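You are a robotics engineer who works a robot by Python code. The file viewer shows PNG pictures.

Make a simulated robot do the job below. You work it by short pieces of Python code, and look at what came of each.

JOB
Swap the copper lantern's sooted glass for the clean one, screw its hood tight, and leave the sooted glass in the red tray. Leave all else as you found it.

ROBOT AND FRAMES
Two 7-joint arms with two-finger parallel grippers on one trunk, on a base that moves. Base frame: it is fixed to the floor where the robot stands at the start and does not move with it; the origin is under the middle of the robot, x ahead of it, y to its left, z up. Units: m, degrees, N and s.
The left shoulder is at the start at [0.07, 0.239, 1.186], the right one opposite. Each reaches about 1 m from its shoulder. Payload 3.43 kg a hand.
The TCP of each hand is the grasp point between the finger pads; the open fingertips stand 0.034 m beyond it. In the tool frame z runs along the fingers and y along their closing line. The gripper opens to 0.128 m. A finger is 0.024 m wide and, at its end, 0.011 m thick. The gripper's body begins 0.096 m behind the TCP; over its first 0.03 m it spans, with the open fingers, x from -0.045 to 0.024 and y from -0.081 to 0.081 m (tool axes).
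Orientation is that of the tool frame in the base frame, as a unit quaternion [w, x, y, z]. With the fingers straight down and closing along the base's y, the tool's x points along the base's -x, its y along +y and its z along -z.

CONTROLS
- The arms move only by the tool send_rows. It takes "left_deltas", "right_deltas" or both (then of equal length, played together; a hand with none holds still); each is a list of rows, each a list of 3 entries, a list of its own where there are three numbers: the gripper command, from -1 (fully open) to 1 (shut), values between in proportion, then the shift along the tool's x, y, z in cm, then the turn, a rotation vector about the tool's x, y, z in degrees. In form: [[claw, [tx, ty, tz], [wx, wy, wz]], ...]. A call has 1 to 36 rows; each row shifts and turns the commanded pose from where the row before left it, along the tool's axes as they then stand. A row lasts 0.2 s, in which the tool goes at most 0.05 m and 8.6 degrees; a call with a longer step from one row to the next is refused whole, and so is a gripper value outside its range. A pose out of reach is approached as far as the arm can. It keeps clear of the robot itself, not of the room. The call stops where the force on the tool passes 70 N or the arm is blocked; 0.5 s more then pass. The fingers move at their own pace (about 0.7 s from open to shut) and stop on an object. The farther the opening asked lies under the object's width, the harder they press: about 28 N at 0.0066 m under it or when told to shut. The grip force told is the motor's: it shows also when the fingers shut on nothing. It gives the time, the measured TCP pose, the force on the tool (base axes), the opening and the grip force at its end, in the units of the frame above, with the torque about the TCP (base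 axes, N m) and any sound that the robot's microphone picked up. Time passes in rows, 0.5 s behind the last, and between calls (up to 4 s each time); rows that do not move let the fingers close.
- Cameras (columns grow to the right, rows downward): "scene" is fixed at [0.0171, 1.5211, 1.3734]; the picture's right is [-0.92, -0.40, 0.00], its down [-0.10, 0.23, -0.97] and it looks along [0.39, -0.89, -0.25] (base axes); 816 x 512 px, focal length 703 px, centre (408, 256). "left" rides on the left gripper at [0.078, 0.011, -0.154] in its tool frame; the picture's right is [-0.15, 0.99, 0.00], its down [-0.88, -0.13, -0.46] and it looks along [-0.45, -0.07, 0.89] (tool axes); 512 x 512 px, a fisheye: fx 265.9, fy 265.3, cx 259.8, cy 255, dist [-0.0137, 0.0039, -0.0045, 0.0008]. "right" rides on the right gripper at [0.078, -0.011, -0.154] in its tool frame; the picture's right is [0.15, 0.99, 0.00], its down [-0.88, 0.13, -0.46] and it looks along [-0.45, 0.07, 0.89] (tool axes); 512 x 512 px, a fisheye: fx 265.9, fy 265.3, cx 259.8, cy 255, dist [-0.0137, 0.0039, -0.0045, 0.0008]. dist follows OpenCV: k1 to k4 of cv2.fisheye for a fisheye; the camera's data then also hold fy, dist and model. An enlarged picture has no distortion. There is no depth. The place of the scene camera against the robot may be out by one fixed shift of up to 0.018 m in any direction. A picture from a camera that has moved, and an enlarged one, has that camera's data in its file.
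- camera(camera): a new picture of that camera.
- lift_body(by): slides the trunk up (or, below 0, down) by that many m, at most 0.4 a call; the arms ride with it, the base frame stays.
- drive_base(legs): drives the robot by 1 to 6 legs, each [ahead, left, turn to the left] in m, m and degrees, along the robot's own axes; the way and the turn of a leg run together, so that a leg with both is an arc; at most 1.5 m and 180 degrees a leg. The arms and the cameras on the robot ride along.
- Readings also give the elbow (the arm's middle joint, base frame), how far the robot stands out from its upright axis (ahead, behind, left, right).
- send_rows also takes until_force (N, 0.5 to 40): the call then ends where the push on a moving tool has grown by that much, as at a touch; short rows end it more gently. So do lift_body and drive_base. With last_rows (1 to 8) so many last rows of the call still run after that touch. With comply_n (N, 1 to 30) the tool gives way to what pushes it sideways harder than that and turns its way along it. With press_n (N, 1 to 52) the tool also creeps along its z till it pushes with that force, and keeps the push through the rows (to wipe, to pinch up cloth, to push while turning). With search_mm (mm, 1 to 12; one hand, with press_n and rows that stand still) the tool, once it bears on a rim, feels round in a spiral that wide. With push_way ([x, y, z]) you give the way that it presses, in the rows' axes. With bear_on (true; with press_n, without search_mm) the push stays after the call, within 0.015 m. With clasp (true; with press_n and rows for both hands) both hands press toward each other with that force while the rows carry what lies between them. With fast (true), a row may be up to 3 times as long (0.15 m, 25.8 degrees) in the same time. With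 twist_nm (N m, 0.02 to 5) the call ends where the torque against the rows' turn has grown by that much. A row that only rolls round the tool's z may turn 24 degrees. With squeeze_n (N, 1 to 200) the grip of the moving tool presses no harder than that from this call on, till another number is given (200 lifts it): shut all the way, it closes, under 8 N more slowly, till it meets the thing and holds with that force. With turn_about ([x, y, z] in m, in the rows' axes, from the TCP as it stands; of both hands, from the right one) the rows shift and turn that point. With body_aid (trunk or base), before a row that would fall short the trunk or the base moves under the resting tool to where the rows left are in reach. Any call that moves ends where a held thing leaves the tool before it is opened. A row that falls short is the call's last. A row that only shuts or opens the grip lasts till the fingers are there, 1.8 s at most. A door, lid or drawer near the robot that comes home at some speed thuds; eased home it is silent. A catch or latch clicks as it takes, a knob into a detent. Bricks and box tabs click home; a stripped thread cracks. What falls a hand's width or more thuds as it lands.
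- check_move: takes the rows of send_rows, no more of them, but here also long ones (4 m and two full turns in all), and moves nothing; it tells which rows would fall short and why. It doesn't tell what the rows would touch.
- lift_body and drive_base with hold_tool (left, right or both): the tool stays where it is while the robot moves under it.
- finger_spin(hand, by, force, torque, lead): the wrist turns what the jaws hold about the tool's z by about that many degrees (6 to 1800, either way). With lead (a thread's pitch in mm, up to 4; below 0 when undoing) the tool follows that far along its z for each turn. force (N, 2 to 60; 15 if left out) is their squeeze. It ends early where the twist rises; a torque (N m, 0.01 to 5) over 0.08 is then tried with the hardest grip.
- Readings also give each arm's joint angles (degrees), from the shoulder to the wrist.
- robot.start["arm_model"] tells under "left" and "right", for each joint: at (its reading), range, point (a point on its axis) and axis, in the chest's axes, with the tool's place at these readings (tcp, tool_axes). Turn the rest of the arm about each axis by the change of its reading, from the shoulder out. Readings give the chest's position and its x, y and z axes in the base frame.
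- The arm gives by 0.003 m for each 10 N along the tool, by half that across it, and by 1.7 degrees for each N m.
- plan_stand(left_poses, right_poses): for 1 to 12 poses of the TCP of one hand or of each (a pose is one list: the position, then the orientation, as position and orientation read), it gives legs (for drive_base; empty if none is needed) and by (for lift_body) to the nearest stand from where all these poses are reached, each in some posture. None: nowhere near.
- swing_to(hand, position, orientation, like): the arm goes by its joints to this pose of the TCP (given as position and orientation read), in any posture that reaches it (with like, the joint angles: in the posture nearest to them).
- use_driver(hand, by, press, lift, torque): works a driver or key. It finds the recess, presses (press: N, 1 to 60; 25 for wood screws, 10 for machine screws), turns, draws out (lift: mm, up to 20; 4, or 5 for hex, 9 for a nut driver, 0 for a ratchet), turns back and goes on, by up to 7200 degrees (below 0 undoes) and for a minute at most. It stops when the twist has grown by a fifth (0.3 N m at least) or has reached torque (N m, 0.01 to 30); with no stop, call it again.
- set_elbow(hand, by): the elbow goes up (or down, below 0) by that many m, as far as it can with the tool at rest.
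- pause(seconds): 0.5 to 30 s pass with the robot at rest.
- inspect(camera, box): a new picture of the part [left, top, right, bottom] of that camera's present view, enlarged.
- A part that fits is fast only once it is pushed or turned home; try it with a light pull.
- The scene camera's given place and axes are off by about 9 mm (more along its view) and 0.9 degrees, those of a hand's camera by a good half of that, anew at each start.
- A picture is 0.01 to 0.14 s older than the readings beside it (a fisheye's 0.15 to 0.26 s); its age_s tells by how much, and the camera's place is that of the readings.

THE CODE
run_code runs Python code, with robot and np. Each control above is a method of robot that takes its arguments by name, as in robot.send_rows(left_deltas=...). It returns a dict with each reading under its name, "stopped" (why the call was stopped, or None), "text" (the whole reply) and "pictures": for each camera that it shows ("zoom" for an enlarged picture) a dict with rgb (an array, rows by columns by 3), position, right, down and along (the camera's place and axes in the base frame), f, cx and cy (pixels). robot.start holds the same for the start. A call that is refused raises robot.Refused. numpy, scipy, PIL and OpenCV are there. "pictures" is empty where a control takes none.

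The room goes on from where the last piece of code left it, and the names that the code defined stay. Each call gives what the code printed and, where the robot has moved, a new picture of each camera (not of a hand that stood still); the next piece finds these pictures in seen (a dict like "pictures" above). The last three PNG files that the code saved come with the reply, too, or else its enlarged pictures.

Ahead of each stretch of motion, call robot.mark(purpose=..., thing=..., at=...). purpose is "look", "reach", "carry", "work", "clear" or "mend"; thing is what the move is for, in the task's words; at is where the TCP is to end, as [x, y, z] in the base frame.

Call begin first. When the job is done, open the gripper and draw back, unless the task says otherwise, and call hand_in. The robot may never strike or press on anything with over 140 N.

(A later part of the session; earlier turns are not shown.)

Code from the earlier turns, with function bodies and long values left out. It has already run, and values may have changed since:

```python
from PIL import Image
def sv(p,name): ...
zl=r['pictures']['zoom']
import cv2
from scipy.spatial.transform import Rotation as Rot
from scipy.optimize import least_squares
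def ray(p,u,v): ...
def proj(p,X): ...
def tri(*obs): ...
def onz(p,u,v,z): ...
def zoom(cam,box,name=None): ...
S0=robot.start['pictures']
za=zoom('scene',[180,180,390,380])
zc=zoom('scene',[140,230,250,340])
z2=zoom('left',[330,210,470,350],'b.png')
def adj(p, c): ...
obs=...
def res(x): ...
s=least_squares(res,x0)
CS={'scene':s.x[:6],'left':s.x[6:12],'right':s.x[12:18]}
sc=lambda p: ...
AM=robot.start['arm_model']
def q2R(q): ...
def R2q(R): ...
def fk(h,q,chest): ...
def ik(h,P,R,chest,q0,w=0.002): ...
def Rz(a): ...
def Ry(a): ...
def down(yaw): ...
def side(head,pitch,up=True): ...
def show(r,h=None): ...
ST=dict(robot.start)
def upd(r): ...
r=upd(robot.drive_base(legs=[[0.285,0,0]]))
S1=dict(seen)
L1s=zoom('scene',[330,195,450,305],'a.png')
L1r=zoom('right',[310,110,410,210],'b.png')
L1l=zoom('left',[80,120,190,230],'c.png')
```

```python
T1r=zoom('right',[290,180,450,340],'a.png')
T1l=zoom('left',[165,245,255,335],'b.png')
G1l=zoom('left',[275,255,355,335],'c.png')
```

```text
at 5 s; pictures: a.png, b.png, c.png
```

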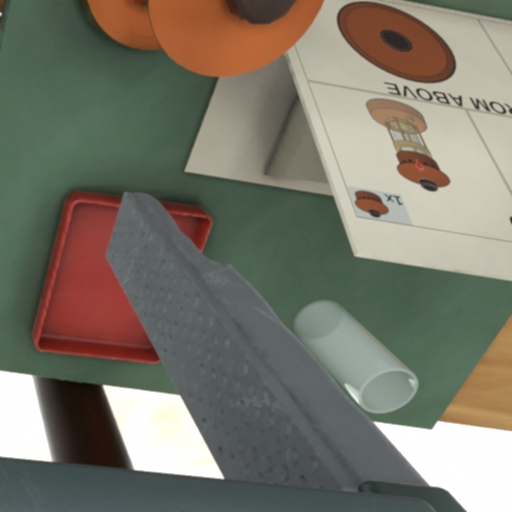

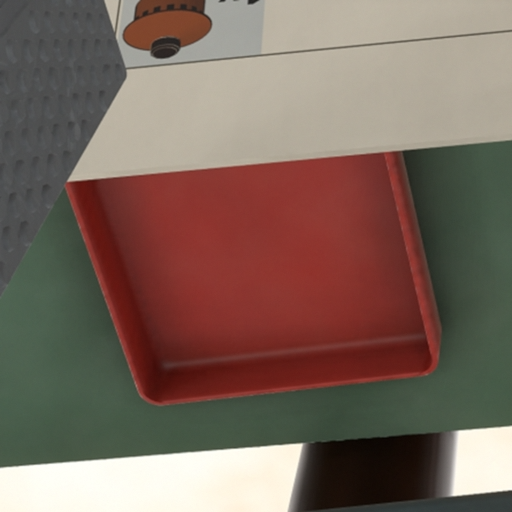

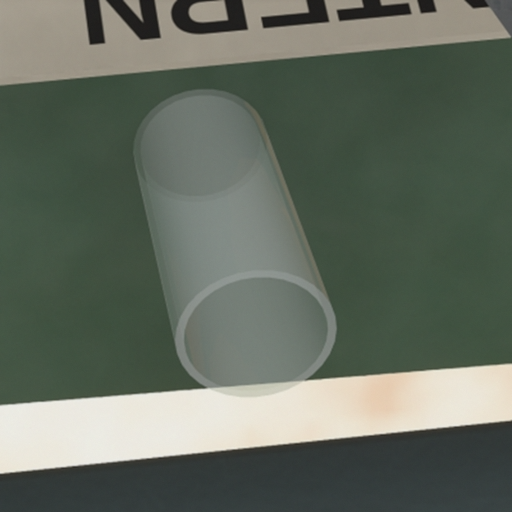

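```python
PO=list(obs)+[('A','left',L1l,146,102),('A','right',L1r,8,13),('B','left',S1['left'],394,95),
('E','left',S1['left'],454.5,247.5),('F','scene',za,486,20),('F','right',T1r,356,255),
('fill','left',L1l,325,181),('fill','right',L1r,220,170),('fill','scene',L1s,484,370),
('knob','left',L1l,173,321),('knob','right',L1r,329,302),('knob','scene',L1s,400,41),
('r1','left',L1l,381,227),('r1','scene',L1s,417,384),('r2','right',L1r,155,208),('r2','scene',L1s,468,362),('r4','left',L1l,401,319),('r4','scene',L1s,330,369),
('t1','left',T1l,147,406),('t1','right',T1r,33,351),
('far','scene',S0['scene'],70,333),('far','right',T1r,433,428)]
CO=[('roof','left',L1l,[(94,262),(110,208),(185,170),(270,196),(335,272),(354,340),(335,398),(262,430),(180,405),(115,333)]),
('roof','right',L1r,[(149,315),(176,222),(240,163),(320,139),(400,180),(426,258),(400,343),(330,409),(250,430),(175,393)]),
('roof','scene',L1s,[(288.5,119),(513,119),(400,144)]),
('gtop','left',G1l,[(175,340),(260,270),(336,327),(250,396)]),
('gtop','right',T1r,[(360,398),(395,369),(418,383),(382,413)]),
('gtop','scene',zc,[(323,130),(449,123),(385,112),(387,142)]),
('gbot','left',G1l,[(134,152),(203,89),(195,202)]),
('gbot','right',T1r,[(294,325),(323,300)]),
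('gbot','scene',zc,[(341,379),(463,373),(402,394),(402,357)]),
('base','left',L1l,[(483,280),(460,207),(462,337)]),
('base','right',L1r,[(39,280),(62,207),(55,338)]),
('base','scene',L1s,[(400,494),(524,458),(480,485)])]
def bundle(PO,CO,X0,extra=None):
    keys=list(X0);idx={};n=18
    for k in keys: idx[k]=slice(n,n+len(X0[k]));n+=len(X0[k])
    def res(x,det=False):
        cs={'scene':x[:6],'left':x[6:12],'right':x[12:18]};V={k:x[idx[k]] for k in keys};r=[];cache={}
        def A(p,c):
            if id(p) not in cache: cache[id(p)]=adj(p,cs[c])
            return cache[id(p)]
        for n,c,p,u,v in PO:
            o,d=ray(A(p,c),u,v);X=V[n]-o;e=np.cross(X,d)
            sg=.003 if n in('A','B','C','D','E','F','far','t1') else .001
            r+=list(e/sg)
            if det:print(n,c,round(np.linalg.norm(e)*1000,1),end='; ')
        for n,c,p,uvs in CO:
            C=V[n];es=[]
            for u,v in uvs:
                o,d=ray(A(p,c),u,v);X=o+d*(C[2]-o[2])/d[2];rad=X[:2]-C[:2];rr=np.linalg.norm(rad);rad/=rr
                es.append((rr-C[3])*abs(d[2])/np.hypot(d[2],d[:2]@rad))
            r+=list(np.array(es)/.0008)
            if det:print(n,c,(np.array(es)*1000).round(1))
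        r+=list(x[:3]/.9)+list(x[3:6]/.009)
        for i in (6,12): r+=list(x[i:i+3]/.4)+list(x[i+3:i+6]/.003)
        if extra:r+=extra(V,cs)
        return np.array(r)
    x0=np.concatenate([CS['scene'],CS['left'],CS['right']]+[X0[k] for k in keys])
    s=least_squares(res,x0,loss='soft_l1',x_scale='jac');res(s.x,True)
    return {'scene':s.x[:6],'left':s.x[6:12],'right':s.x[12:18]},{k:s.x[idx[k]] for k in keys}
X0=dict(zip('ABCDE',s.x[18:].reshape(-1,3)))
X0.update(F=[.85,.1,1.08],fill=[.66,0,.86],knob=[.7,0,1.03],r1=[.68,.03,.86],r2=[.68,-.03,.86],r4=[.73,.02,.86],t1=[1.1,0,.83],far=[1.2,.53,.8],roof=[.7,0,1,.06],gtop=[1.05,.31,.93,.028],gbot=[1.05,.31,.8,.028],base=[.7,0,.8,.065])
def ex(V,cs):
    return [(V['A'][2]-V[k][2])/.001 for k in('B','far','gbot','base')]+list((V['gtop']-V['gbot'])[[0,1,3]]/.0003)+list((V['roof']-V['base'])[:2]/.0003)+list((V['roof'][:2]-V['knob'][:2])/.0003)
CS,V=bundle(PO,CO,X0,ex)
for k in CS:print(k,CS[k])
for k in V:print(k,V[k])
hc=lambda p,h:adj(p,CS[h])
print('r3',onz(hc(L1r,'right'),116,309,V['r2'][2]))
print('tray',[onz(hc(T1r,'right'),*uv,V['t1'][2]) for uv in((68,189),(214,210))],onz(hc(T1l,'left'),440,374,V['t1'][2]))
print('foot',[onz(hc(T1r,'right'),*uv,V['A'][2]) for uv in((185,171),(218,78))])
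zoom('left',[120,180,400,340],'a.png');zoom('right',[110,180,390,340],'b.png')
```

```text
A scene 2.5; A right 1.8; A left 2.5; B scene 3.2; B left 2.9; B right 4.6; C scene 1.2; C left 1.2; D scene 0.4; D right 0.4; E scene 2.1; E right 1.3; A left 1.6; A right 1.4; B left 0.6; E left 0.8; F scene 0.7; F right 0.7; fill left 0.5; fill right 0.5; fill scene 0.4; knob left 1.1; knob right 0.3; knob scene 0.5; r1 left 0.1; r1 scene 0.1; r2 right 0.2; r2 scene 0.2; r4 left 0.2; r4 scene 0.2; t1 left 0.8; t1 right 0.8; far scene 0.8; far right 1.4; roof left [ 0.5  0.3 -0.3 -0.4 -1.5 -0.   0.7  0.2  0.3 -0.4]
roof right [-0.2  0.7 -0.4  0.2 -0.5  0.3  0.4 -0.4 -0.  -0.2]
roof scene [0.  0.2 1.2]
gtop left [ 0.3  0.1  0.  -0.2]
gtop right [-0.9 -0.4 -0.4 -0.1]
gtop scene [ 0.   1.2 -0.2 -0.1]
gbot left [-0.2 -0.2  0.4]
gbot right [-0.1  0.1]
gbot scene [ 0.6  0.2 -0.3 -0.5]
base left [ 0.3  0.9 -0.5]
base right [ 0.2 -1.   0.1]
base scene [-0.4  0.  -0.3]
scene [-1.1175  0.4273 -0.6218  0.016   0.005  -0.0077]
left [-0.0023 -0.2354 -0.3883  0.0027 -0.0005  0.0011]
right [ 0.3836 -0.1654  0.4117 -0.0041  0.0011 -0.0012]
A [ 0.5942 -0.1182  0.8068]
B [0.6174 0.5522 0.8062]
C [0.7019 0.0959 0.8099]
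D [0.7143 0.5241 0.8156]
E [0.8664 0.5183 1.0795]
F [0.8563 0.0934 1.0765]
fill [0.6579 0.0029 0.8628]
knob [ 0.71   -0.0022  1.0343]
r1 [0.6867 0.0258 0.8579]
r2 [ 0.6799 -0.025   0.857 ]
r4 [0.7409 0.0197 0.8572]
t1 [ 1.1301 -0.0266  0.8332]
far [1.2016 0.5309 0.8067]
roof [ 0.7101 -0.0022  0.9942  0.059 ]
gtop [1.0592 0.3107 0.9353 0.0288]
gbot [1.0593 0.3108 0.8072 0.0288]
base [ 0.7101 -0.0021  0.8076  0.068 ]
r3 [ 0.7337 -0.0318  0.857 ]
tray [array([ 0.9252, -0.0335,  0.8332]), array([0.9276, 0.1239, 0.8332])] [1.1294 0.1249 0.8332]
foot [array([0.8979, 0.0927, 0.8068]), array([0.7987, 0.0942, 0.8068])]
at 5 s; pictures: a.png, b.png
```

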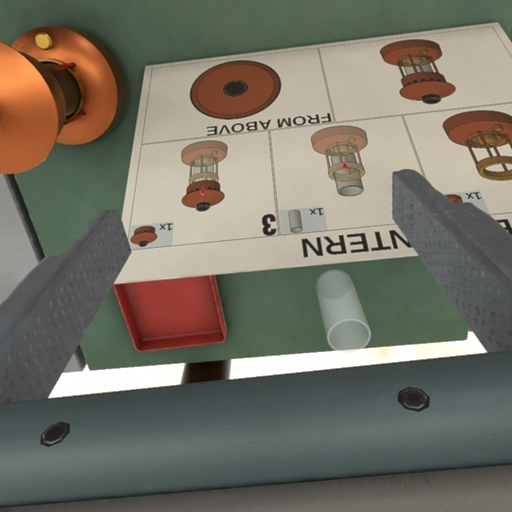

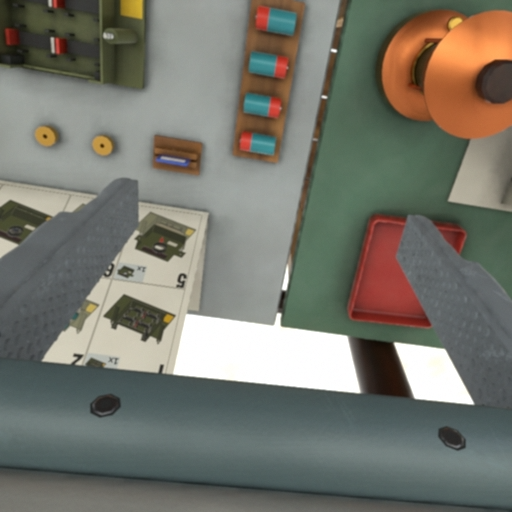

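```python
LC=np.array([.710,-.002]);ZT=.807
def pose(h):return np.array(ST[h+'_position']),q2R(ST[h+'_orientation'])
def rows_for(P0,R0,wps,claw,step=.04,ang=7.):
    # wps: list of (P,R[,claw]); straight legs
    rows=[];P,R=np.array(P0),R0
    for w in wps:
        P1,R1=np.array(w[0],float),w[1];c=w[2] if len(w)>2 else claw
        rv=Rot.from_matrix(R.T@R1).as_rotvec()
        n=max(1,int(np.ceil(max(np.linalg.norm(P1-P)/step,np.degrees(np.linalg.norm(rv))/ang))))
        d=(P1-P)/n;dR=Rot.from_rotvec(rv/n).as_matrix()
        for i in range(n):
            rows.append([float(c),(R.T@d*100).tolist(),np.degrees(rv/n).tolist()]);R=R@dR
        P=P1
    return rows
chest=np.array(ST['chest position']);qr=np.array(ST['right_joint angles']);ql=np.array(ST['left_joint angles'])
rng=np.random.default_rng(0);lo,hi=np.array(AM['right']['range']).T
for head,pitch in ((38,15),):
    sols=[]
    for i in range(40):
        q,e=ik('right',np.r_[LC,.9],side(head,pitch),chest,rng.uniform(lo,hi))
        if e<.05:sols.append(q)
    for q in sorted(sols,key=lambda q:q[2]):print(head,pitch,q.round(0),fk('right',q,chest)[2][3])
for head in (38,45,83):
    Rg=side(head,15);Pg=np.r_[LC,.9];Pp=Pg-Rg[:,2]*.11
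    rows=rows_for(*pose('right'),[(Pp,Rg),(Pg,Rg)],-1,ang=8)
    print(head,len(rows),robot.check_move(right_deltas=rows)['text'])
```

```text
38 15 [  65.   16. -147.  123.  -46.  -91.  -60.] [ 0.7294 -0.3432  1.1466]
38 15 [  65.   16. -147.  123.  -46.  -91.  -60.] [ 0.7294 -0.3432  1.1466]
38 15 [  39.   35. -110.  123.  -52.  -63.  -85.] [ 0.5858 -0.4626  1.0544]
38 15 [ 25.  38. -93. 123. 129.  52.  85.] [ 0.5178 -0.4747  1.0219]
38 15 [ 14.  37. -78. 123. 132.  43.  75.] [ 0.4567 -0.4705  0.9966]
38 15 [   1.   33.  -62.  123.  -40.  -34. -121.] [ 0.3872 -0.4485  0.972 ]
38 15 [  -1.   32.  -59.  123.  -38.  -32. -124.] [ 0.3751 -0.4426  0.9682]
38 15 [  -9.   27.  -48.  123.  -26.  -27. -142.] [ 0.3277 -0.4129  0.9552]
38 15 [-12.  24. -43. 123. 164.  25.  25.] [ 0.3019 -0.3914  0.9495]
38 15 [ -16.   20.  -37.  123.   -4.  -24. -170.] [ 0.2772 -0.3659  0.9452]
38 15 [-19.  15. -31. 123.  10. -24. 172.] [ 0.2522 -0.3337  0.9425]
38 15 [-19.  15. -31. 123.  10. -24. 172.] [ 0.2522 -0.3337  0.9425]
38 15 [ -21.   13.  -29.  123. -164.   25.  -16.] [ 0.2421 -0.3181  0.942 ]
38 15 [ -21.   13.  -29.  123. -164.   25.  -16.] [ 0.2421 -0.3181  0.942 ]
38 15 [ -21.   13.  -29.  123. -164.   25.  -16.] [ 0.2421 -0.3181  0.942 ]
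38 15 [ -21.   13.  -29.  123. -164.   25.  -16.] [ 0.2421 -0.318   0.942 ]
38 15 [ -22.   11.  -27.  123. -161.   25.  -20.] [ 0.2368 -0.3091  0.942 ]
38 15 [ -29.  -18.   -3.  123. -130.   48.  -72.] [ 0.1942 -0.1088  0.9739]
38 15 [ -29.  -19.   -1.  123. -129.   50.  -74.] [ 0.1958 -0.0963  0.9778]
38 15 [-29. -23.   2. 123.  51. -54. 103.] [ 0.2004 -0.0728  0.9857]
38 22 right hand would fall short: row 11, 12, 13, 14 (row 11: joint 4 at its end (1 is at the shoulder); short by 0.016 m and 6.0 degrees; another posture of the arm reaches the last pose; with body_aid the robot looks for a place from which the rows are in reach)
45 22 every row is in reach
83 18 every row is in reach
at 5 s; pictures: scene
```

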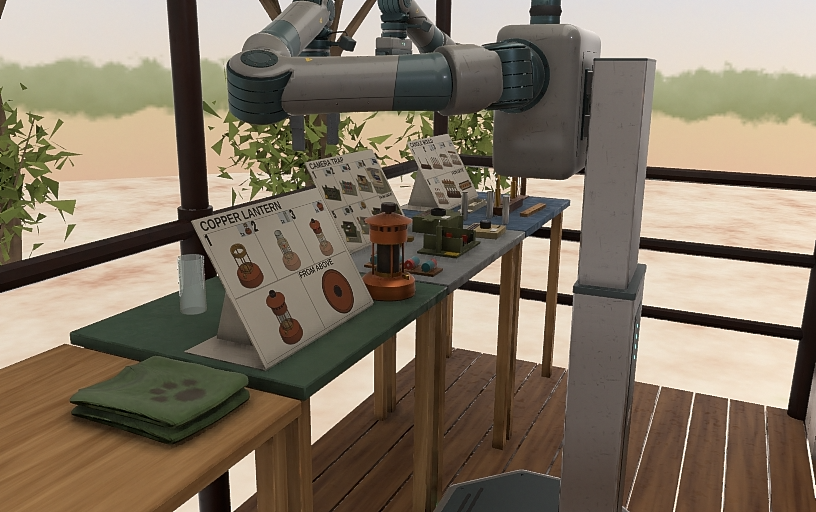

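```python
from scipy.special import comb
def curve(P0,R0,ctrl,R1,n=None,step=.035,ang=7.,rs=(0,1)):
    C=np.array([P0]+[np.array(c,float) for c in ctrl]);m=len(C)-1
    t=np.linspace(0,1,400);B=sum(comb(m,i)*(t**i*(1-t)**(m-i))[:,None]*C[i] for i in range(m+1))
    return along(B,R0,R1,n,step,ang,rs)
def along(B,R0,R1,n=None,step=.035,ang=7.,rs=(0,1)):
    s=np.r_[0,np.cumsum(np.linalg.norm(np.diff(B,axis=0),axis=1))]+np.linspace(0,1e-9,len(B))
    rv=Rot.from_matrix(R0.T@R1).as_rotvec()
    if n is None:n=max(2,int(np.ceil(1.2*max(s[-1]/step,np.degrees(np.linalg.norm(rv))/ang/(rs[1]-rs[0])))))
    w=np.ones(n)
    if n>=6:w[0]=w[-1]=.4;w[1]=w[-2]=.8
    u=np.cumsum(w)/w.sum()
    return [(np.array([np.interp(x*s[-1],s,B[:,k]) for k in range(3)]),R0@Rot.from_rotvec(rv*np.clip((x-rs[0])/(rs[1]-rs[0]),0,1)).as_matrix()) for x in u]
def torows(P,R,poses,claw):
    rows=[]
    for i,(P1,R1) in enumerate(poses):
        c=claw[i] if np.ndim(claw) else claw
        rows.append([float(c),(R.T@(P1-P)*100).tolist(),np.degrees(Rot.from_matrix(R.T@R1).as_rotvec()).tolist()]);P,R=P1,R1
    return rows
cl=lambda w:float(np.clip(1-2*w/.128,-1,1))
Rg=side(38,15);Pg=np.r_[LC,.902];Pp=Pg-Rg[:,2]*.085
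pr=curve(*pose('right'),[[.74,-.22,1.02],Pp-Rg[:,2]*.05+[.02,-.03,0],Pp],Rg,n=22,rs=(0,.95))
pl=curve(*pose('left'),[[.71,0,1.25],np.r_[LC,1.11]],down(-75),n=22)
rr=torows(*pose('right'),pr,-1);rl=torows(*pose('left'),pl,cl(.066))
print(robot.check_move(right_deltas=rr,left_deltas=rl)['text'])
q=qr.copy()
for P,R in pr:
    q,e=ik('right',P,R,chest,q);tips=[P+R@[0,s*.075,.034] for s in(-1,1)]
    print(P,q.round(0),round(e,2),fk('right',q,chest)[2][3],[round(np.linalg.norm(t[:2]-LC),3) for t in tips],[round(t[2],3) for t in tips])
```

```text
every row is in reach
[ 0.7739 -0.1964  1.2781] [ 90.  41. -61. 120. -73. 113. -95.] 0.0 [ 0.7054 -0.499   1.3649] [np.float64(0.275), np.float64(0.136)] [np.float64(1.242), np.float64(1.246)]
[ 0.7714 -0.1977  1.2609] [ 87.  44. -61. 121. -74. 109. -92.] 0.0 [ 0.6943 -0.5137  1.3489] [np.float64(0.271), np.float64(0.138)] [np.float64(1.22), np.float64(1.234)]
[ 0.7678 -0.1987  1.2394] [ 84.  47. -60. 123. -74. 104. -88.] 0.0 [ 0.6779 -0.5318  1.3293] [np.float64(0.265), np.float64(0.14)] [np.float64(1.193), np.float64(1.218)]
[ 0.7637 -0.1992  1.2179] [ 80.  50. -59. 124. -75.  99. -85.] 0.0 [ 0.6588 -0.5494  1.3107] [np.float64(0.258), np.float64(0.143)] [np.float64(1.168), np.float64(1.203)]
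[ 0.7591 -0.199   1.1966] [ 75.  53. -58. 126. -77.  93. -81.] 0.0 [ 0.6372 -0.5663  1.2935] [np.float64(0.249), np.float64(0.146)] [np.float64(1.143), np.float64(1.187)]
[ 0.7539 -0.1981  1.1754] [ 71.  57. -58. 128. -78.  86. -78.] 0.0 [ 0.6136 -0.582   1.2782] [np.float64(0.24), np.float64(0.149)] [np.float64(1.119), np.float64(1.171)]
[ 0.7483 -0.1965  1.1544] [ 66.  60. -57. 130. -80.  79. -75.] 0.0 [ 0.5886 -0.5963  1.2655] [np.float64(0.229), np.float64(0.152)] [np.float64(1.096), np.float64(1.154)]
[ 0.7421 -0.1941  1.1336] [ 61.  63. -57. 132. -82.  71. -72.] 0.0 [ 0.563  -0.6088  1.2553] [np.float64(0.217), np.float64(0.155)] [np.float64(1.074), np.float64(1.137)]
[ 0.7354 -0.1909  1.1131] [ 55.  66. -58. 134. -85.  63. -68.] 0.0 [ 0.5381 -0.6193  1.2476] [np.float64(0.205), np.float64(0.158)] [np.float64(1.053), np.float64(1.12)]
[ 0.7281 -0.1867  1.093 ] [ 50.  68. -58. 135. -89.  55. -64.] 0.0 [ 0.5151 -0.6274  1.2416] [np.float64(0.192), np.float64(0.159)] [np.float64(1.034), np.float64(1.102)]
[ 0.7203 -0.1816  1.0732] [ 44.  70. -59. 137. -94.  46. -58.] 0.0 [ 0.4948 -0.6331  1.2358] [np.float64(0.179), np.float64(0.16)] [np.float64(1.016), np.float64(1.084)]
[ 0.712  -0.1754  1.054 ] [  38.   71.  -60.  138. -102.   38.  -51.] 0.0 [ 0.4774 -0.6362  1.2277] [np.float64(0.165), np.float64(0.16)] [np.float64(1.0), np.float64(1.066)]
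[ 0.7033 -0.1681  1.0354] [  30.   71.  -59.  139. -112.   31.  -41.] 0.0 [ 0.461  -0.6361  1.2136] [np.float64(0.152), np.float64(0.159)] [np.float64(0.984), np.float64(1.047)]
[ 0.6942 -0.1596  1.0175] [  19.   69.  -54.  139. -125.   26.  -29.] 0.0 [ 0.4401 -0.6313  1.1882] [np.float64(0.139), np.float64(0.157)] [np.float64(0.971), np.float64(1.029)]
[ 0.6848 -0.1498  1.0004] [   6.   65.  -46.  140. -137.   25.  -20.] 0.0 [ 0.4089 -0.6189  1.1505] [np.float64(0.127), np.float64(0.154)] [np.float64(0.959), np.float64(1.01)]
[ 0.6754 -0.1387  0.9842] [  -5.   59.  -38.  140. -146.   25.  -14.] 0.0 [ 0.3679 -0.5965  1.1079] [np.float64(0.115), np.float64(0.149)] [np.float64(0.948), np.float64(0.992)]
[ 0.666  -0.126   0.9691] [ -14.   52.  -32.  139. -153.   25.  -11.] 0.0 [ 0.3218 -0.5638  1.0681] [np.float64(0.106), np.float64(0.142)] [np.float64(0.939), np.float64(0.974)]
[ 0.6572 -0.1117  0.9552] [ -21.   43.  -29.  138. -158.   24.  -10.] 0.0 [ 0.2748 -0.5218  1.0352] [np.float64(0.098), np.float64(0.134)] [np.float64(0.932), np.float64(0.956)]
[ 0.6495 -0.0954  0.9429] [ -27.   35.  -27.  136. -162.   23.   -9.] 0.0 [ 0.2302 -0.4718  1.0108] [np.float64(0.092), np.float64(0.125)] [np.float64(0.926), np.float64(0.94)]
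[ 0.6443 -0.077   0.9324] [ -31.   26.  -25.  134. -164.   21.  -10.] 0.0 [ 0.1895 -0.4131  0.9943] [np.float64(0.088), np.float64(0.113)] [np.float64(0.922), np.float64(0.925)]
[ 0.6436 -0.0608  0.9262] [ -31.   22.  -26.  133. -164.   21.  -13.] 0.0 [ 0.1807 -0.3857  0.9864] [np.float64(0.089), np.float64(0.098)] [np.float64(0.917), np.float64(0.917)]
[ 0.6453 -0.0525  0.924 ] [ -31.   20.  -26.  132. -164.   22.  -14.] 0.0 [ 0.181  -0.3754  0.9822] [np.float64(0.09), np.float64(0.09)] [np.float64(0.915), np.float64(0.915)]
at 5 s; pictures: scene
```

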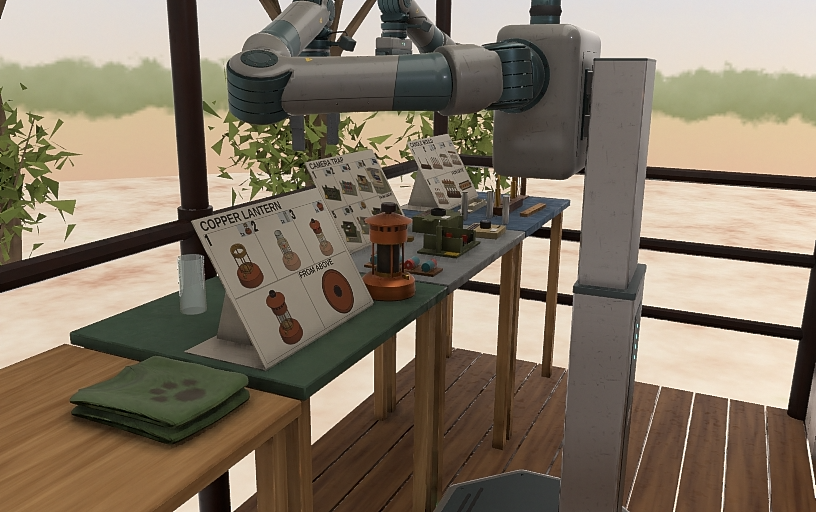

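```python
robot.mark(purpose='reach',thing='copper lantern and its hood',at=[.71,-.002,.902])
r=upd(robot.send_rows(right_deltas=rr,left_deltas=rl));show(r);print(r['chest position'],list(r.keys()))
```

```text
stopped: None t 10.4
left [0.7075, -0.0018, 1.1119] [0.003, 0.609, 0.793, -0.001] F [-0.1, -0.4, 0.3] T [-0.01, 0.03, -0.04] w 0.0663 g 0.0 q [86.6, 16.7, -86.0, 125.2, -91.3, 94.1, -146.6] elb [0.7794, 0.3272, 1.3216]
right [0.6456, -0.054, 0.9246] [-0.198, 0.75, 0.259, 0.575] F [-0.3, 0.6, 0.5] T [-0.06, 0.03, 0.0] w 0.1282 g 0.0 q [-30.9, 19.7, -25.2, 132.7, -160.8, 22.6, -17.4] elb [0.1741, -0.3724, 0.9811]
[0.2932, -0.0015, 1.346] ['stopped', 'text', 'time_s', 'left_position', 'left_orientation', 'left_wrist_force', 'left_ft_torque', 'left_width', 'left_grip_force', 'left_joint angles', 'left_elbow', 'right_position', 'right_orientation', 'right_wrist_force', 'right_ft_torque', 'right_width', 'right_grip_force', 'right_joint angles', 'right_elbow', "left joints allow a turn about the tool's z of", "right joints allow a turn about the tool's z of", 'trunk travel left (down, up)', 'robot x, y, heading', 'stands out', 'chest position', 'chest axes', 'pictures']
at 10 s; pictures: scene, right, left
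```

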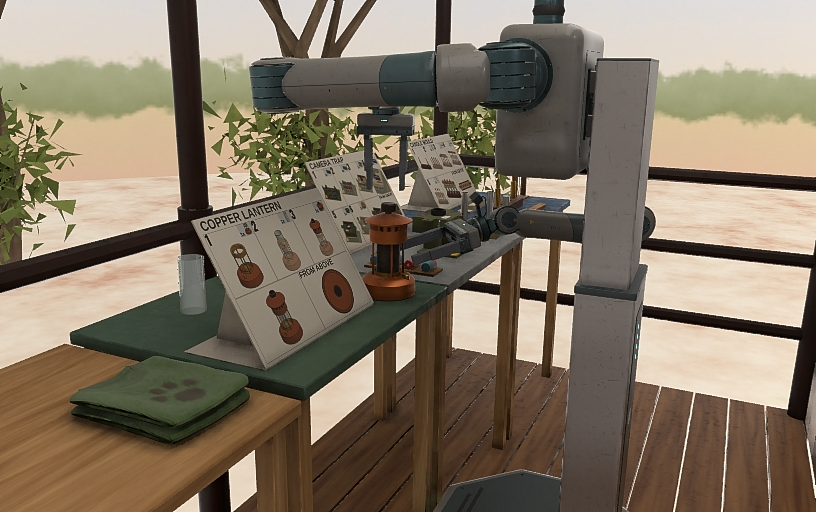

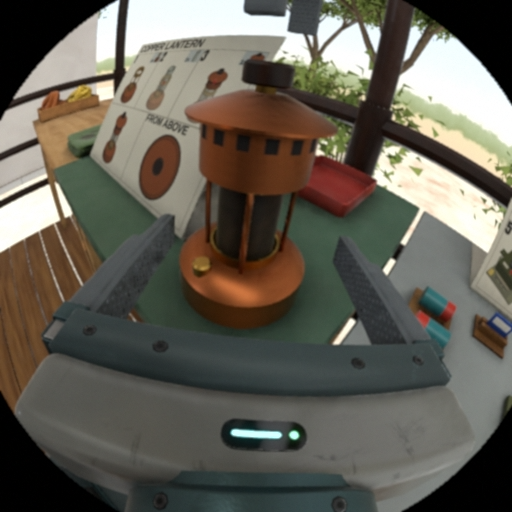

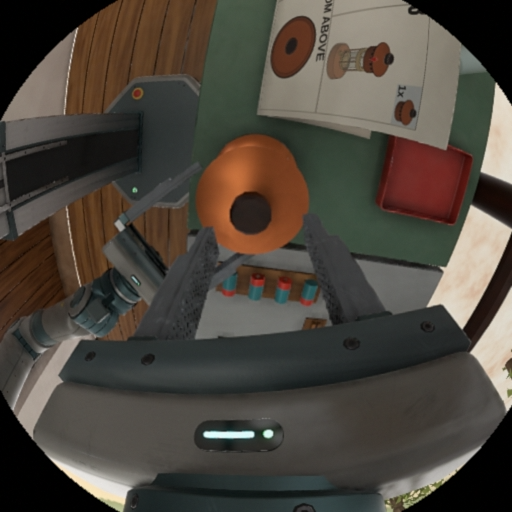

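```python
S2=dict(seen);ST2=dict(ST)
print(r["left joints allow a turn about the tool's z of"])
def circ(c,z,rad,n=60):
    t=np.linspace(0,2*np.pi,n,endpoint=False);return np.stack([c[0]+rad*np.cos(t),c[1]+rad*np.sin(t),np.full(n,z)],1)
def over(p,h,sets,name):
    im=p['rgb'].copy();q=adj(p,CS[h])
    for X in sets:
        for u,v in proj(q,X):
            if abs(u)<5000 and abs(v)<5000:cv2.circle(im,(int(round(u)),int(round(v))),1,(0,255,255),-1)
    Image.fromarray(im).save(name)
def tips(h):
    P,R=pose(h);w=ST[h+'_width']/2
    return np.array([P+R@[x,s*w,.034] for s in(-1,1) for x in(-.012,0,.012)])
sets=[circ(LC,1.034,.017),circ(LC,.994,.059),circ(LC,.807,.068),circ(LC,.944,.047),tips('left'),tips('right')]
L2l=zoom('left',[180,125,330,275]);over(L2l,'left',sets,'a.png')
L2r=zoom('right',[150,120,370,340]);over(L2r,'right',sets,'b.png')
L2s=zoom('scene',[340,150,440,250]);over(L2s,'scene',sets,'c.png')
```

```text
[20.0, -320.0]
at 10 s; pictures: a.png, b.png, c.png
```

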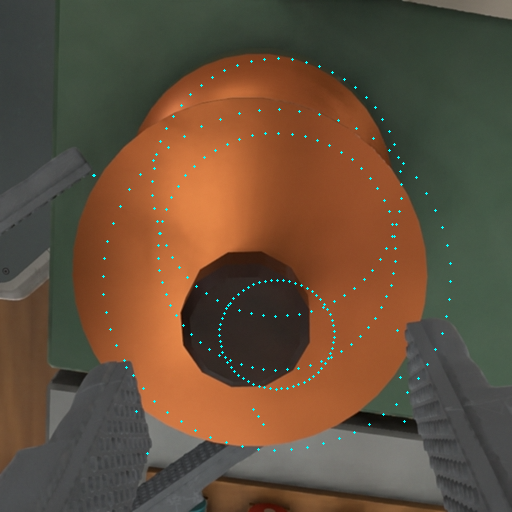

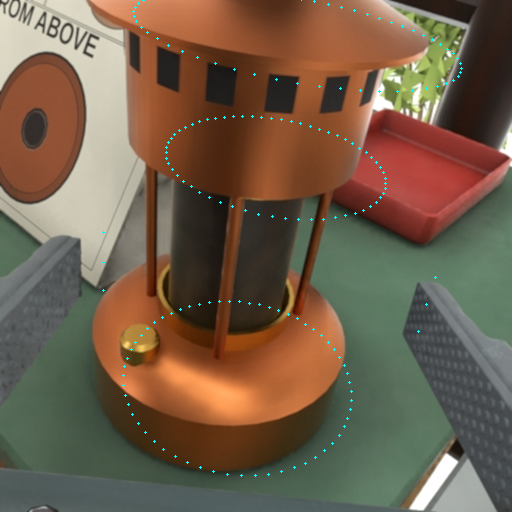

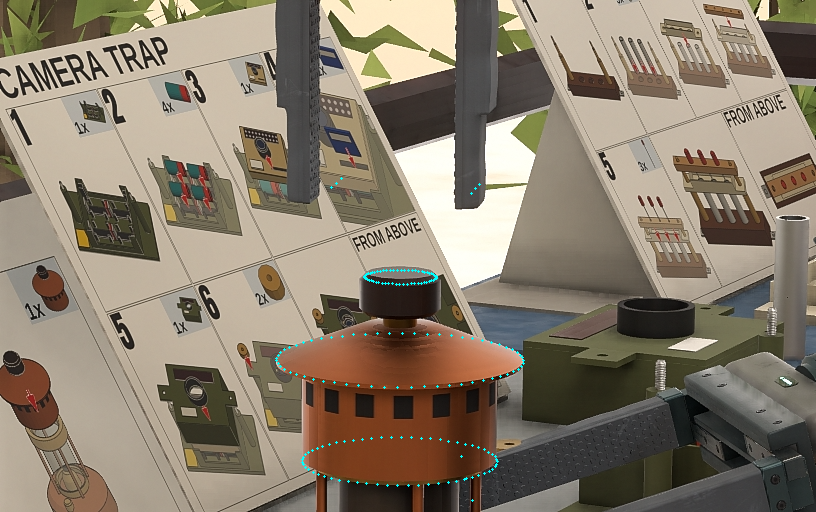

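```python
F2l=zoom('left',[190,160,330,300]);F2ra=zoom('right',[140,200,200,260]);F2rb=zoom('right',[315,220,375,280])
F2la=zoom('left',[185,215,245,275]);F2lb=zoom('left',[280,200,340,260])
Image.fromarray(np.hstack([F2la['rgb'],F2lb['rgb']])).save('a.png')
Image.fromarray(np.hstack([F2ra['rgb'],F2rb['rgb']])).save('b.png')
K2r=zoom('right',[175,0,345,170],'c.png')
for h in('left','right'):
    P,R=pose(h);p=S2[h];print(R.T@(p['position']-P),R.T@p['right'],R.T@p['down'],R.T@p['along'])
```

```text
[ 0.0785  0.0116 -0.1511] [-0.1483  0.9889 -0.0001] [-0.8804 -0.132  -0.4554] [-0.4503 -0.0674  0.8903]
[ 0.079  -0.0118 -0.1544] [0.1478 0.989  0.0013] [-0.8803  0.1321 -0.4555] [-0.4506  0.0662  0.8903]
at 10 s; pictures: a.png, b.png, c.png
```

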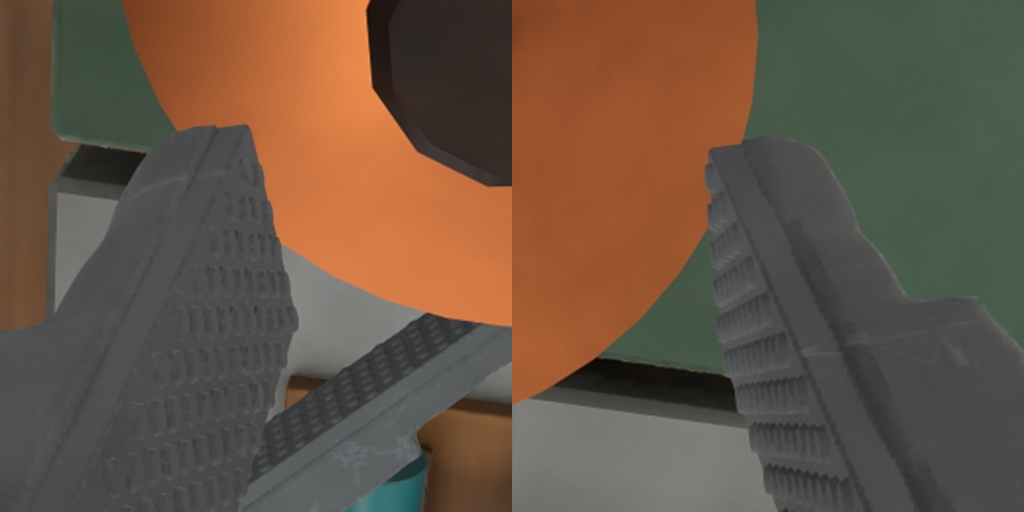

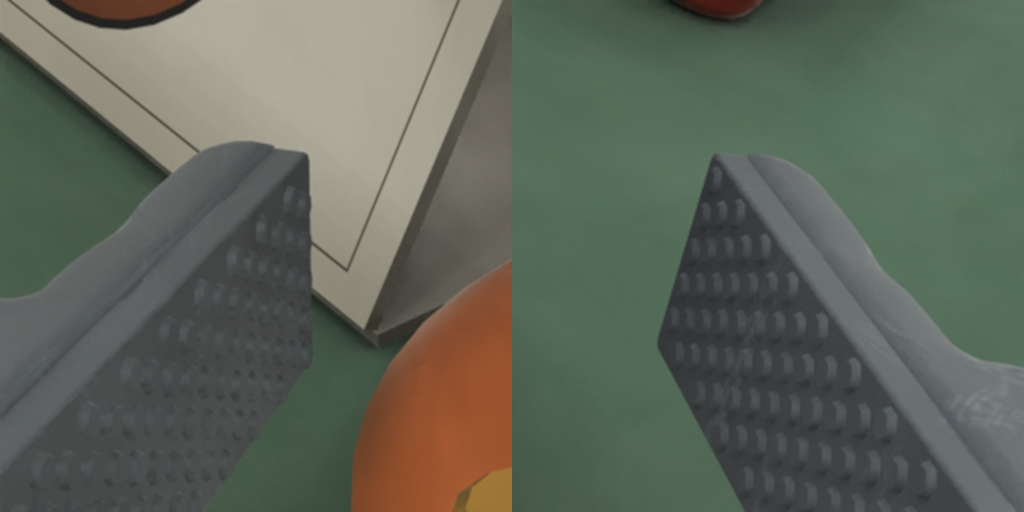

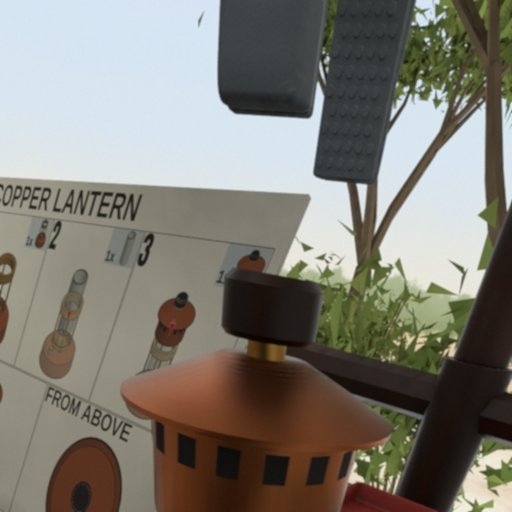

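```python
def orth(M):
    U,_,Vt=np.linalg.svd(M);return U@Vt
MC={'left':orth(np.array([[-.148,.989,0],[-.8804,-.1318,-.4555],[-.4505,-.0674,.8903]]).T),'right':orth(np.array([[.148,.989,0],[-.8804,.1318,-.4555],[-.4505,.0674,.8903]]).T)}
OC={'left':np.array([.078,.011,-.154]),'right':np.array([.078,-.011,-.154])}
def cpose(p,h):
    R=orth(np.stack([p['right'],p['down'],p['along']],1))@MC[h].T
    return np.array(p['position'])-R@OC[h],R
for S in(S0,S1,S2):
    for h in('left','right'):P,R=cpose(S[h],h);print(h,P,np.round(R2q(R),4))
def tp(p,h,v):
    P,R=cpose(p,h);return P+R@np.array(v)
wl=.0663/2;wr=.1282/2;w0=.1278/2;a=.0115
FO=[('left',F2la,247,125,tp(F2la,'left',[a,-wl,.034])),('left',F2la,296,322,tp(F2la,'left',[-a,-wl,.034])),('left',F2lb,197,150,tp(F2lb,'left',[a,wl,.034])),
('left',z2,35,62,tp(z2,'left',[a,w0,.034])),('left',z2,33,130,tp(z2,'left',[-a,w0,.034])),('left',zl,346,68,tp(zl,'left',[-a,-w0,.034])),
('right',F2ra,307,154,tp(F2ra,'right',[a,-wr,.034])),('right',F2ra,311,362,tp(F2ra,'right',[-a,-wr,.034])),('right',F2rb,202,154,tp(F2ra,'right',[a,wr,.034])),('right',F2rb,146,344,tp(F2ra,'right',[-a,wr,.034]))]
FX=[('right',K2r,314,177,tp(F2la,'left',[-a,wl,.034])),('right',K2r,376,185,tp(F2la,'left',[a,wl,.034])),('scene',L2s,317,202,tp(F2la,'left',[0,wl,.034])),('scene',L2s,456,208,tp(F2la,'left',[0,-wl,.034]))]
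CO2=CO+[('roof','left',L2l,[(73,270),(250,97),(427,270),(250,445),(139,133),(387,162)]),('base','left',L2l,[(260,54),(175,87),(350,93)]),
('roof','right',K2r,[(121,390),(392,431),(270,450)]),('base','right',L2r,[(225,468),(135,435),(305,438)]),
('band','right',L2r,[(245,198),(160,176),(330,190)]),('band','scene',L2s,[(400,485),(303,461),(497,461)]),
('gal','right',L2r,[(157,285),(200,331),(260,330)]),('gal','scene',L1s,[(335,348),(463,348),(400,366)])]
PO2=PO+[('fill','right',L2r,139,339),('r2','right',L2r,219,357),('r1','right',L2r,152,294),('r3','right',L2r,301,313),('r3','right',L1r,116,309),('knob','left',L2l,245,330),('F','right',K2r,310,195),('C','right',F2ra,372,332),('A','left',F2la,57,136)]
X0=dict(V);X0.update(r3=[.73,-.03,.857],band=[.71,0,.944,.047],gal=[.71,0,.867,.034])
def ex2(V,cs):
    r=ex(V,cs)+list((V['band']-V['base'])[:2]/.0003)+list((V['gal']-V['base'])[:2]/.0003)
    for F,sg in((FO,.0004),(FX,.001)):
        for c,p,u,v,X in F:
            o,d=ray(adj(p,cs[c]),u,v);r+=list(np.cross(X-o,d)/sg)
    return r
CS,V=bundle(PO2,CO2,X0,ex2)
for k in CS:print(k,CS[k])
for k in V:print(k,V[k])
for c,p,u,v,X in FO+FX:
    o,d=ray(adj(p,CS[c]),u,v);print(c,((X-o)-d*((X-o)@d))*1000)
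```

```text
left [0.4703 0.2309 1.0684] [-0.0006 -0.0006  1.      0.0001]
right [ 0.4858 -0.1944  1.1273] [-0.     0.001  1.    -0.001]
left [0.7619 0.2289 1.2287] [-0.002   0.0002  1.     -0.0001]
right [ 0.7776 -0.1966  1.287 ] [-0.002   0.0023  1.     -0.0004]
left [ 0.7079 -0.0012  1.109 ] [ 0.003   0.6092  0.793  -0.0009]
right [ 0.6448 -0.0533  0.9256] [-0.1986  0.7502  0.2593  0.5749]
A scene 2.0; A right 6.8; A left 7.0; B scene 2.5; B left 5.7; B right 6.3; C scene 1.3; C left 8.6; D scene 2.1; D right 2.1; E scene 1.6; E right 4.7; A left 2.2; A right 2.0; B left 3.5; E left 3.2; F scene 2.1; F right 1.9; fill left 0.8; fill right 0.6; fill scene 1.0; knob left 1.0; knob right 1.4; knob scene 0.3; r1 left 0.5; r1 scene 0.5; r2 right 0.8; r2 scene 0.2; r4 left 0.5; r4 scene 0.5; t1 left 1.1; t1 right 1.1; far scene 0.9; far right 1.7; fill right 0.6; r2 right 0.8; r1 right 0.2; r3 right 1.0; r3 right 1.3; knob left 3.6; F right 3.7; C right 2.8; A left 2.5; roof left [ 0.1 -0.6 -1.8 -1.9 -2.   0.3  1.6  1.1  0.6 -0.5]
roof right [ 0.3  0.5 -1.  -0.6 -0.9  0.2  0.5 -0.1  0.6  0.6]
roof scene [-1.1  0.3  0.1]
gtop left [ 0.8 -0.5 -0.6 -0.3]
gtop right [-0.4 -0.9 -0.3  0.1]
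gtop scene [ 0.6  0.8 -0.2  0.2]
gbot left [-0.   0.2 -0.4]
gbot right [-0.9  0.6]
gbot scene [ 1.1 -0.  -0.3 -0. ]
base left [ 0.8  1.6 -0.6]
base right [ 0.5 -0.2 -0.2]
base scene [-0.1  0.1 -0.1]
roof left [ 3.1 -0.  -3.1 -0.3  2.  -2.1]
base left [ 0.8  2.4 -0.9]
roof right [1.1 0.9 1.3]
base right [-0.5 -3.5 -0.6]
band right [-0.4  0.4 -0.3]
band scene [ 0.3 -0.4  0.5]
gal right [ 0.1  0.7 -0.2]
gal scene [-0.2 -0.  -0.2]
scene [-0.8095  0.5777 -0.6388  0.0152  0.0069  0.0199]
left [ 0.8688 -0.4697  0.1106  0.0031  0.0029  0.0019]
right [1.1178 0.2043 0.8532 0.0009 0.0008 0.0007]
A [ 0.5865 -0.1095  0.8174]
B [0.613  0.5475 0.8166]
C [0.6943 0.0997 0.8229]
D [0.7063 0.5183 0.8245]
E [0.8608 0.5106 1.0828]
F [0.8475 0.0942 1.0845]
fill [0.6515 0.0086 0.8733]
knob [0.7036 0.0028 1.0413]
r1 [0.6799 0.0317 0.8695]
r2 [ 0.6733 -0.0199  0.8681]
r4 [0.7329 0.0253 0.8687]
t1 [ 1.1124 -0.023   0.8403]
far [1.1849 0.5229 0.8172]
roof [0.7036 0.0028 1.0009 0.0582]
gtop [1.0459 0.3068 0.9434 0.028 ]
gbot [1.0459 0.3069 0.8177 0.0281]
base [0.7029 0.0036 0.8202 0.0666]
r3 [ 0.7256 -0.0286  0.8708]
band [0.7028 0.0036 0.9533 0.0456]
gal [0.7029 0.0036 0.8783 0.0337]
left [ 0.1713 -0.3896  0.126 ]
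left [ 0.1212 -0.3044  0.1405]
left [-1.8167 -0.2784 -0.2819]
left [-0.6453 -2.0788 -0.8026]
left [-0.4457 -1.274  -0.557 ]
left [0.6023 0.4917 0.0687]
right [ 0.171  -0.2307 -0.1509]
right [ 0.0204 -0.07   -0.0592]
right [-0.0689  0.198  -0.0319]
right [-0.1314  0.1405 -0.1257]
right [ 11.635  -16.5042   0.304 ]
right [-12.5661  22.6044  -1.5389]
scene [-3.0831 -1.7483  1.199 ]
scene [-3.8445 -1.963   1.3313]
at 10 s; pictures: none, as the robot has not moved
```

```python
FX[0]=('right',K2r,314,177,tp(F2la,'left',[a,wl,.034]));FX[1]=('right',K2r,376,185,tp(F2la,'left',[-a,wl,.034]))
def bundle(PO,CO,X0,extra,FO,FX,det=True):
    keys=list(X0);idx={};n=18
    for k in keys: idx[k]=slice(n,n+len(X0[k]));n+=len(X0[k])
    vk=lambda p:tuple(np.round(p['position'],4))
    views=sorted({vk(o[2]) for o in PO+CO if o[1]!='scene'});vi={k:n+6*i for i,k in enumerate(views)}
    def camd(p,u,v):
        return np.stack([p['right'],p['down'],p['along']])@ray(p,u,v)[1]
    POd=[(n_,c,p,camd(p,u,v)) for n_,c,p,u,v in PO];COd=[(n_,c,p,np.array([camd(p,*uv) for uv in uvs])) for n_,c,p,uvs in CO]
    FOd=[(c,p,camd(p,u,v),X) for c,p,u,v,X in FO];FXd=[(c,p,camd(p,u,v),X) for c,p,u,v,X in FX]
    def res(x,det=False):
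        cs={'scene':x[:6],'left':x[6:12],'right':x[12:18]};V={k:x[idx[k]] for k in keys};r=[];cache={}
        def A(p,c,nz=True):
            k=(vk(p),nz)
            if k not in cache:
                q=adj(p,cs[c]);o=q['position'];M=np.stack([q['right'],q['down'],q['along']],1)
                if nz and c!='scene':
                    e=x[vi[k[0]]:vi[k[0]]+6];o=o+e[3:];M=Rot.from_rotvec(np.radians(e[:3])).as_matrix()@M
                cache[k]=o,M
            return cache[k]
        for n_,c,p,d in POd:
            o,M=A(p,c);d=M@d;X=V[n_]-o;e=X-d*(X@d)
            r+=list(e/(.003 if n_ in('A','B','C','D','E','F','far','t1') else .001))
            if det:print(n_,c,round(np.linalg.norm(e)*1000,1),end='; ')
        for n_,c,p,D in COd:
            C=V[n_];o,M=A(p,c);D=D@M.T;X=o+D*((C[2]-o[2])/D[:,2:]);rad=X[:,:2]-C[:2];rr=np.linalg.norm(rad,axis=1);rad/=rr[:,None]
            es=(rr-C[3])*abs(D[:,2])/np.hypot(D[:,2],(D[:,:2]*rad).sum(1));r+=list(es/.0006)
            if det:print(n_,c,(es*1000).round(1))
        for c,p,d,X in FOd:
            o,M=A(p,c,False);d=M@d;X=X-o;e=X-d*(X@d);r+=list(e/.0004)
            if det:print('tip',c,(e*1000).round(1))
        for c,p,d,X in FXd:
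            j=vi[vk(F2la)];o,M=A(p,c);d=M@d;X=X+x[j+3:j+6]-o;e=X-d*(X@d);r+=list(e/.001)
            if det:print('xtip',c,(e*1000).round(1))
        r+=list(x[:3]/.9)+list(x[3:6]/.012)
        for i in (6,12): r+=list(x[i:i+3]/.8)+list(x[i+3:i+6]/.005)
        for j in vi.values():
            r+=list(x[j:j+3]/.15)+list(x[j+3:j+6]/.0015)
            if det:print('view',x[j:j+6])
        return np.array(r+extra(V,cs))
    x0=np.concatenate([CS['scene'],CS['left'],CS['right']]+[X0[k] for k in keys]+[np.zeros(6*len(views))])
    s=least_squares(res,x0,loss='soft_l1',f_scale=2,x_scale='jac');res(s.x,det);print('cost',s.cost)
    return {'scene':s.x[:6],'left':s.x[6:12],'right':s.x[12:18]},{k:s.x[idx[k]] for k in keys}
def ex3(V,cs):return ex(V,cs)+list((V['band']-V['base'])[:2]/.0003)+list((V['gal']-V['base'])[:2]/.0003)
CS,V=bundle(PO2,CO2,V,ex3,FO,FX)
for k in CS:print(k,CS[k])
for k in V:print(k,V[k])
```

```text
A scene 1.1; A right 3.2; A left 2.2; B scene 4.0; B left 3.2; B right 2.0; C scene 0.9; C left 1.6; D scene 0.4; D right 0.4; E scene 1.2; E right 0.4; A left 1.3; A right 0.6; B left 0.3; E left 1.3; F scene 1.0; F right 1.3; fill left 0.5; fill right 0.5; fill scene 1.1; knob left 1.2; knob right 0.7; knob scene 1.0; r1 left 0.5; r1 scene 0.3; r2 right 0.7; r2 scene 0.4; r4 left 0.2; r4 scene 0.3; t1 left 0.1; t1 right 0.1; far scene 1.1; far right 1.6; fill right 0.9; r2 right 0.8; r1 right 0.5; r3 right 1.2; r3 right 1.2; knob left 0.1; F right 1.2; C right 0.7; A left 1.8; roof left [ 0.6  0.4 -0.3 -0.4 -1.3  0.1  0.8  0.2  0.3 -0.3]
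roof right [-0.1  0.7 -0.5  0.1 -0.5  0.3  0.4 -0.4  0.  -0. ]
roof scene [-0.3  0.   0.1]
gtop left [ 0.2  0.1 -0.1 -0.4]
gtop right [-0.5 -0.7 -0.6  0. ]
gtop scene [ 0.4  0.8 -0.1 -0.1]
gbot left [ 0.1 -0.1  0.1]
gbot right [-0.3  0.3]
gbot scene [ 0.6  0.  -0.2 -0.4]
base left [ 0.7  1.4 -0.2]
base right [ 0.6 -0.2  0.1]
base scene [-0.3  0.5 -0.2]
roof left [-0.4 -0.1 -0.2 -0.8  0.   0.1]
base left [-0.6  0.  -0.3]
roof right [0.6 0.4 0.9]
base right [ 0.  -2.4 -0.2]
band right [-0.6  0.5 -0.7]
band scene [ 0.6 -0.1  0.4]
gal right [ 0.4  0.7 -0.4]
gal scene [-0.1 -0.3 -0.2]
tip left [ 0.4 -0.  -0.1]
tip left [ 0.3 -0.1 -0. ]
tip left [-0.6 -0.2 -0.1]
tip left [-0.3 -0.5 -0.2]
tip left [0.  0.  0.1]
tip left [ 0.1  0.4 -0. ]
tip right [ 0.  -0.1  0. ]
tip right [-0.   0.1  0.2]
tip right [-0.1 -0.  -0. ]
tip right [-0.2  0.  -0.1]
xtip right [ 0.1 -0.1 -0. ]
xtip right [-1.1  1.8  0.2]
xtip scene [ 0.2 -0.3  0.7]
xtip scene [-0.5 -0.7  0.7]
view [-0.005  -0.1201 -0.0082  0.001  -0.      0.0011]
view [ 0.1052 -0.0497  0.0192  0.0005  0.0007  0.0006]
view [-0.0955  0.0732 -0.0264  0.0007 -0.001  -0.0002]
view [-0.0397  0.0299 -0.0849 -0.0062  0.0004  0.0004]
view [ 0.1637  0.0051 -0.0099  0.0038 -0.0005 -0.0012]
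view [-0.0658  0.2843  0.0369 -0.0021  0.0006 -0.0006]
cost 61.271617683811314
scene [-0.9143  0.56   -0.6772  0.0161  0.0038  0.0239]
left [ 0.0651 -0.4458 -0.3747  0.0024 -0.0001  0.0043]
right [ 0.3678 -0.0089  0.6948  0.0017 -0.0019  0.001 ]
A [ 0.5896 -0.1115  0.8178]
B [0.6139 0.5424 0.8171]
C [0.6952 0.0981 0.822 ]
D [0.7077 0.517  0.8269]
E [0.8574 0.5097 1.0842]
F [0.8467 0.0937 1.0823]
fill [0.6518 0.0065 0.873 ]
knob [0.7034 0.0011 1.0404]
r1 [0.68   0.0294 0.8689]
r2 [ 0.6736 -0.0217  0.8675]
r4 [0.7332 0.0229 0.868 ]
t1 [ 1.1127 -0.0239  0.8433]
far [1.184  0.5212 0.8176]
roof [0.7034 0.0011 1.0005 0.0578]
gtop [1.0449 0.306  0.943  0.0281]
gbot [1.0449 0.3061 0.8179 0.0282]
base [0.7032 0.0013 0.8194 0.066 ]
r3 [ 0.7259 -0.0299  0.8694]
band [0.7031 0.0015 0.9531 0.0455]
gal [0.7032 0.0014 0.8778 0.0337]
at 10 s; pictures: none, as the robot has not moved
```

```python
def fitc(p,h,uvs,z=None,rad=None,x0=(.7,0,.95,.04)):
    q=adj(p,CS[h]);o=q['position'];D=np.array([ray(q,*uv)[1] for uv in uvs])
    def f(C):
        X=o+D*((C[2]-o[2])/D[:,2:]);v=X[:,:2]-C[:2];rr=np.linalg.norm(v,axis=1);v/=rr[:,None]
        es=list((rr-C[3])*abs(D[:,2])/np.hypot(D[:,2],(D[:,:2]*v).sum(1)))
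        if z is not None:es.append((C[2]-z)*100)
        if rad is not None:es.append((C[3]-rad)*100)
        return np.array(es)*1000
    x=np.array(x0,float)
    if z is not None:x[2]=z
    if rad is not None:x[3]=rad
    s=least_squares(f,x);return s.x,s.fun.round(1)
print(fitc(L2l,'left',[(73,270),(250,97),(427,270),(250,445),(139,133),(387,162)],z=1.0005), onz(hc(L2l,'left'),245,330,1.0404))
for uv in((219,357),(152,294),(301,313)):print(onz(hc(L2r,'right'),*uv,.8685))
def axz(p,h,u,v,c):
    o,d=ray(adj(p,CS[h]),u,v);t=(np.array(c)-o[:2])@d[:2]/(d[:2]@d[:2]);return o+t*d
LC=np.array([.7033,.0012])
for uv in((359,277),(441,277),(360,309),(441,309),(384,323),(360,330)):print(uv,axz(L2s,'scene',*uv,LC))
print(robot.camera(camera='left')['text'])
```

```text
(array([0.6997, 0.0009, 1.0005, 0.0578]), array([-0. , -0.1, -0. , -0. ,  0.1,  0.1,  0. ])) [0.6996 0.0003 1.0404]
[ 0.6723 -0.0216  0.8685]
[0.6796 0.0318 0.8685]
[ 0.7268 -0.0291  0.8685]
(359, 277) [0.7207 0.0095 1.0403]
(441, 277) [ 0.6862 -0.0065  1.0406]
(360, 309) [0.7202 0.0093 1.0252]
(441, 309) [ 0.6861 -0.0066  1.0255]
(384, 323) [0.7102 0.0044 1.0186]
(360, 330) [0.7202 0.0093 1.0152]
taken
at 10 s; pictures: none, as the robot has not moved
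```

```python
ZT=.818
def go(claw={},**kw):
    args={}
    for h in('left','right'):
        if h in kw:
            ps=kw.pop(h);args[h+'_deltas']=torows(*pose(h),ps,claw[h])
    r=upd(robot.send_rows(**args,**kw));show(r);return r
Rg=side(37.8,15);Pg=np.array([.7032,.0013,.912])
pr=curve(*pose('right'),[Pg],Rg,n=6);pl=curve(*pose('left'),[[.7015,.001,1.09],[.7015,.001,1.056]],down(-75),n=6)
pr+=[pr[-1]]*4;pl+=[pl[-1]]*4
robot.mark(purpose='reach',thing='copper lantern (hold its cage)',at=Pg.tolist())
r=go({'right':[-1]*7+[1]*3,'left':cl(.066)},right=pr,left=pl)
```

```text
stopped: None t 13.1
left [0.7033, -0.0, 1.0564] [-0.002, 0.61, 0.792, 0.001] F [-1.1, 0.6, -0.6] T [0.01, 0.01, -0.03] w 0.0663 g 0.1 q [81.8, 16.7, -90.6, 125.3, -98.0, 92.3, -146.5] elb [0.7759, 0.3252, 1.2821]
right [0.7005, -0.0004, 0.9116] [-0.196, 0.75, 0.256, 0.577] F [1.1, -1.3, 2.5] T [-0.14, -0.18, -0.42] w 0.0798 g 27.8 q [-25.8, 2.8, -20.7, 125.5, -149.2, 31.4, -38.2] elb [0.1975, -0.2515, 0.9443]
at 13 s; pictures: scene, right, left
```

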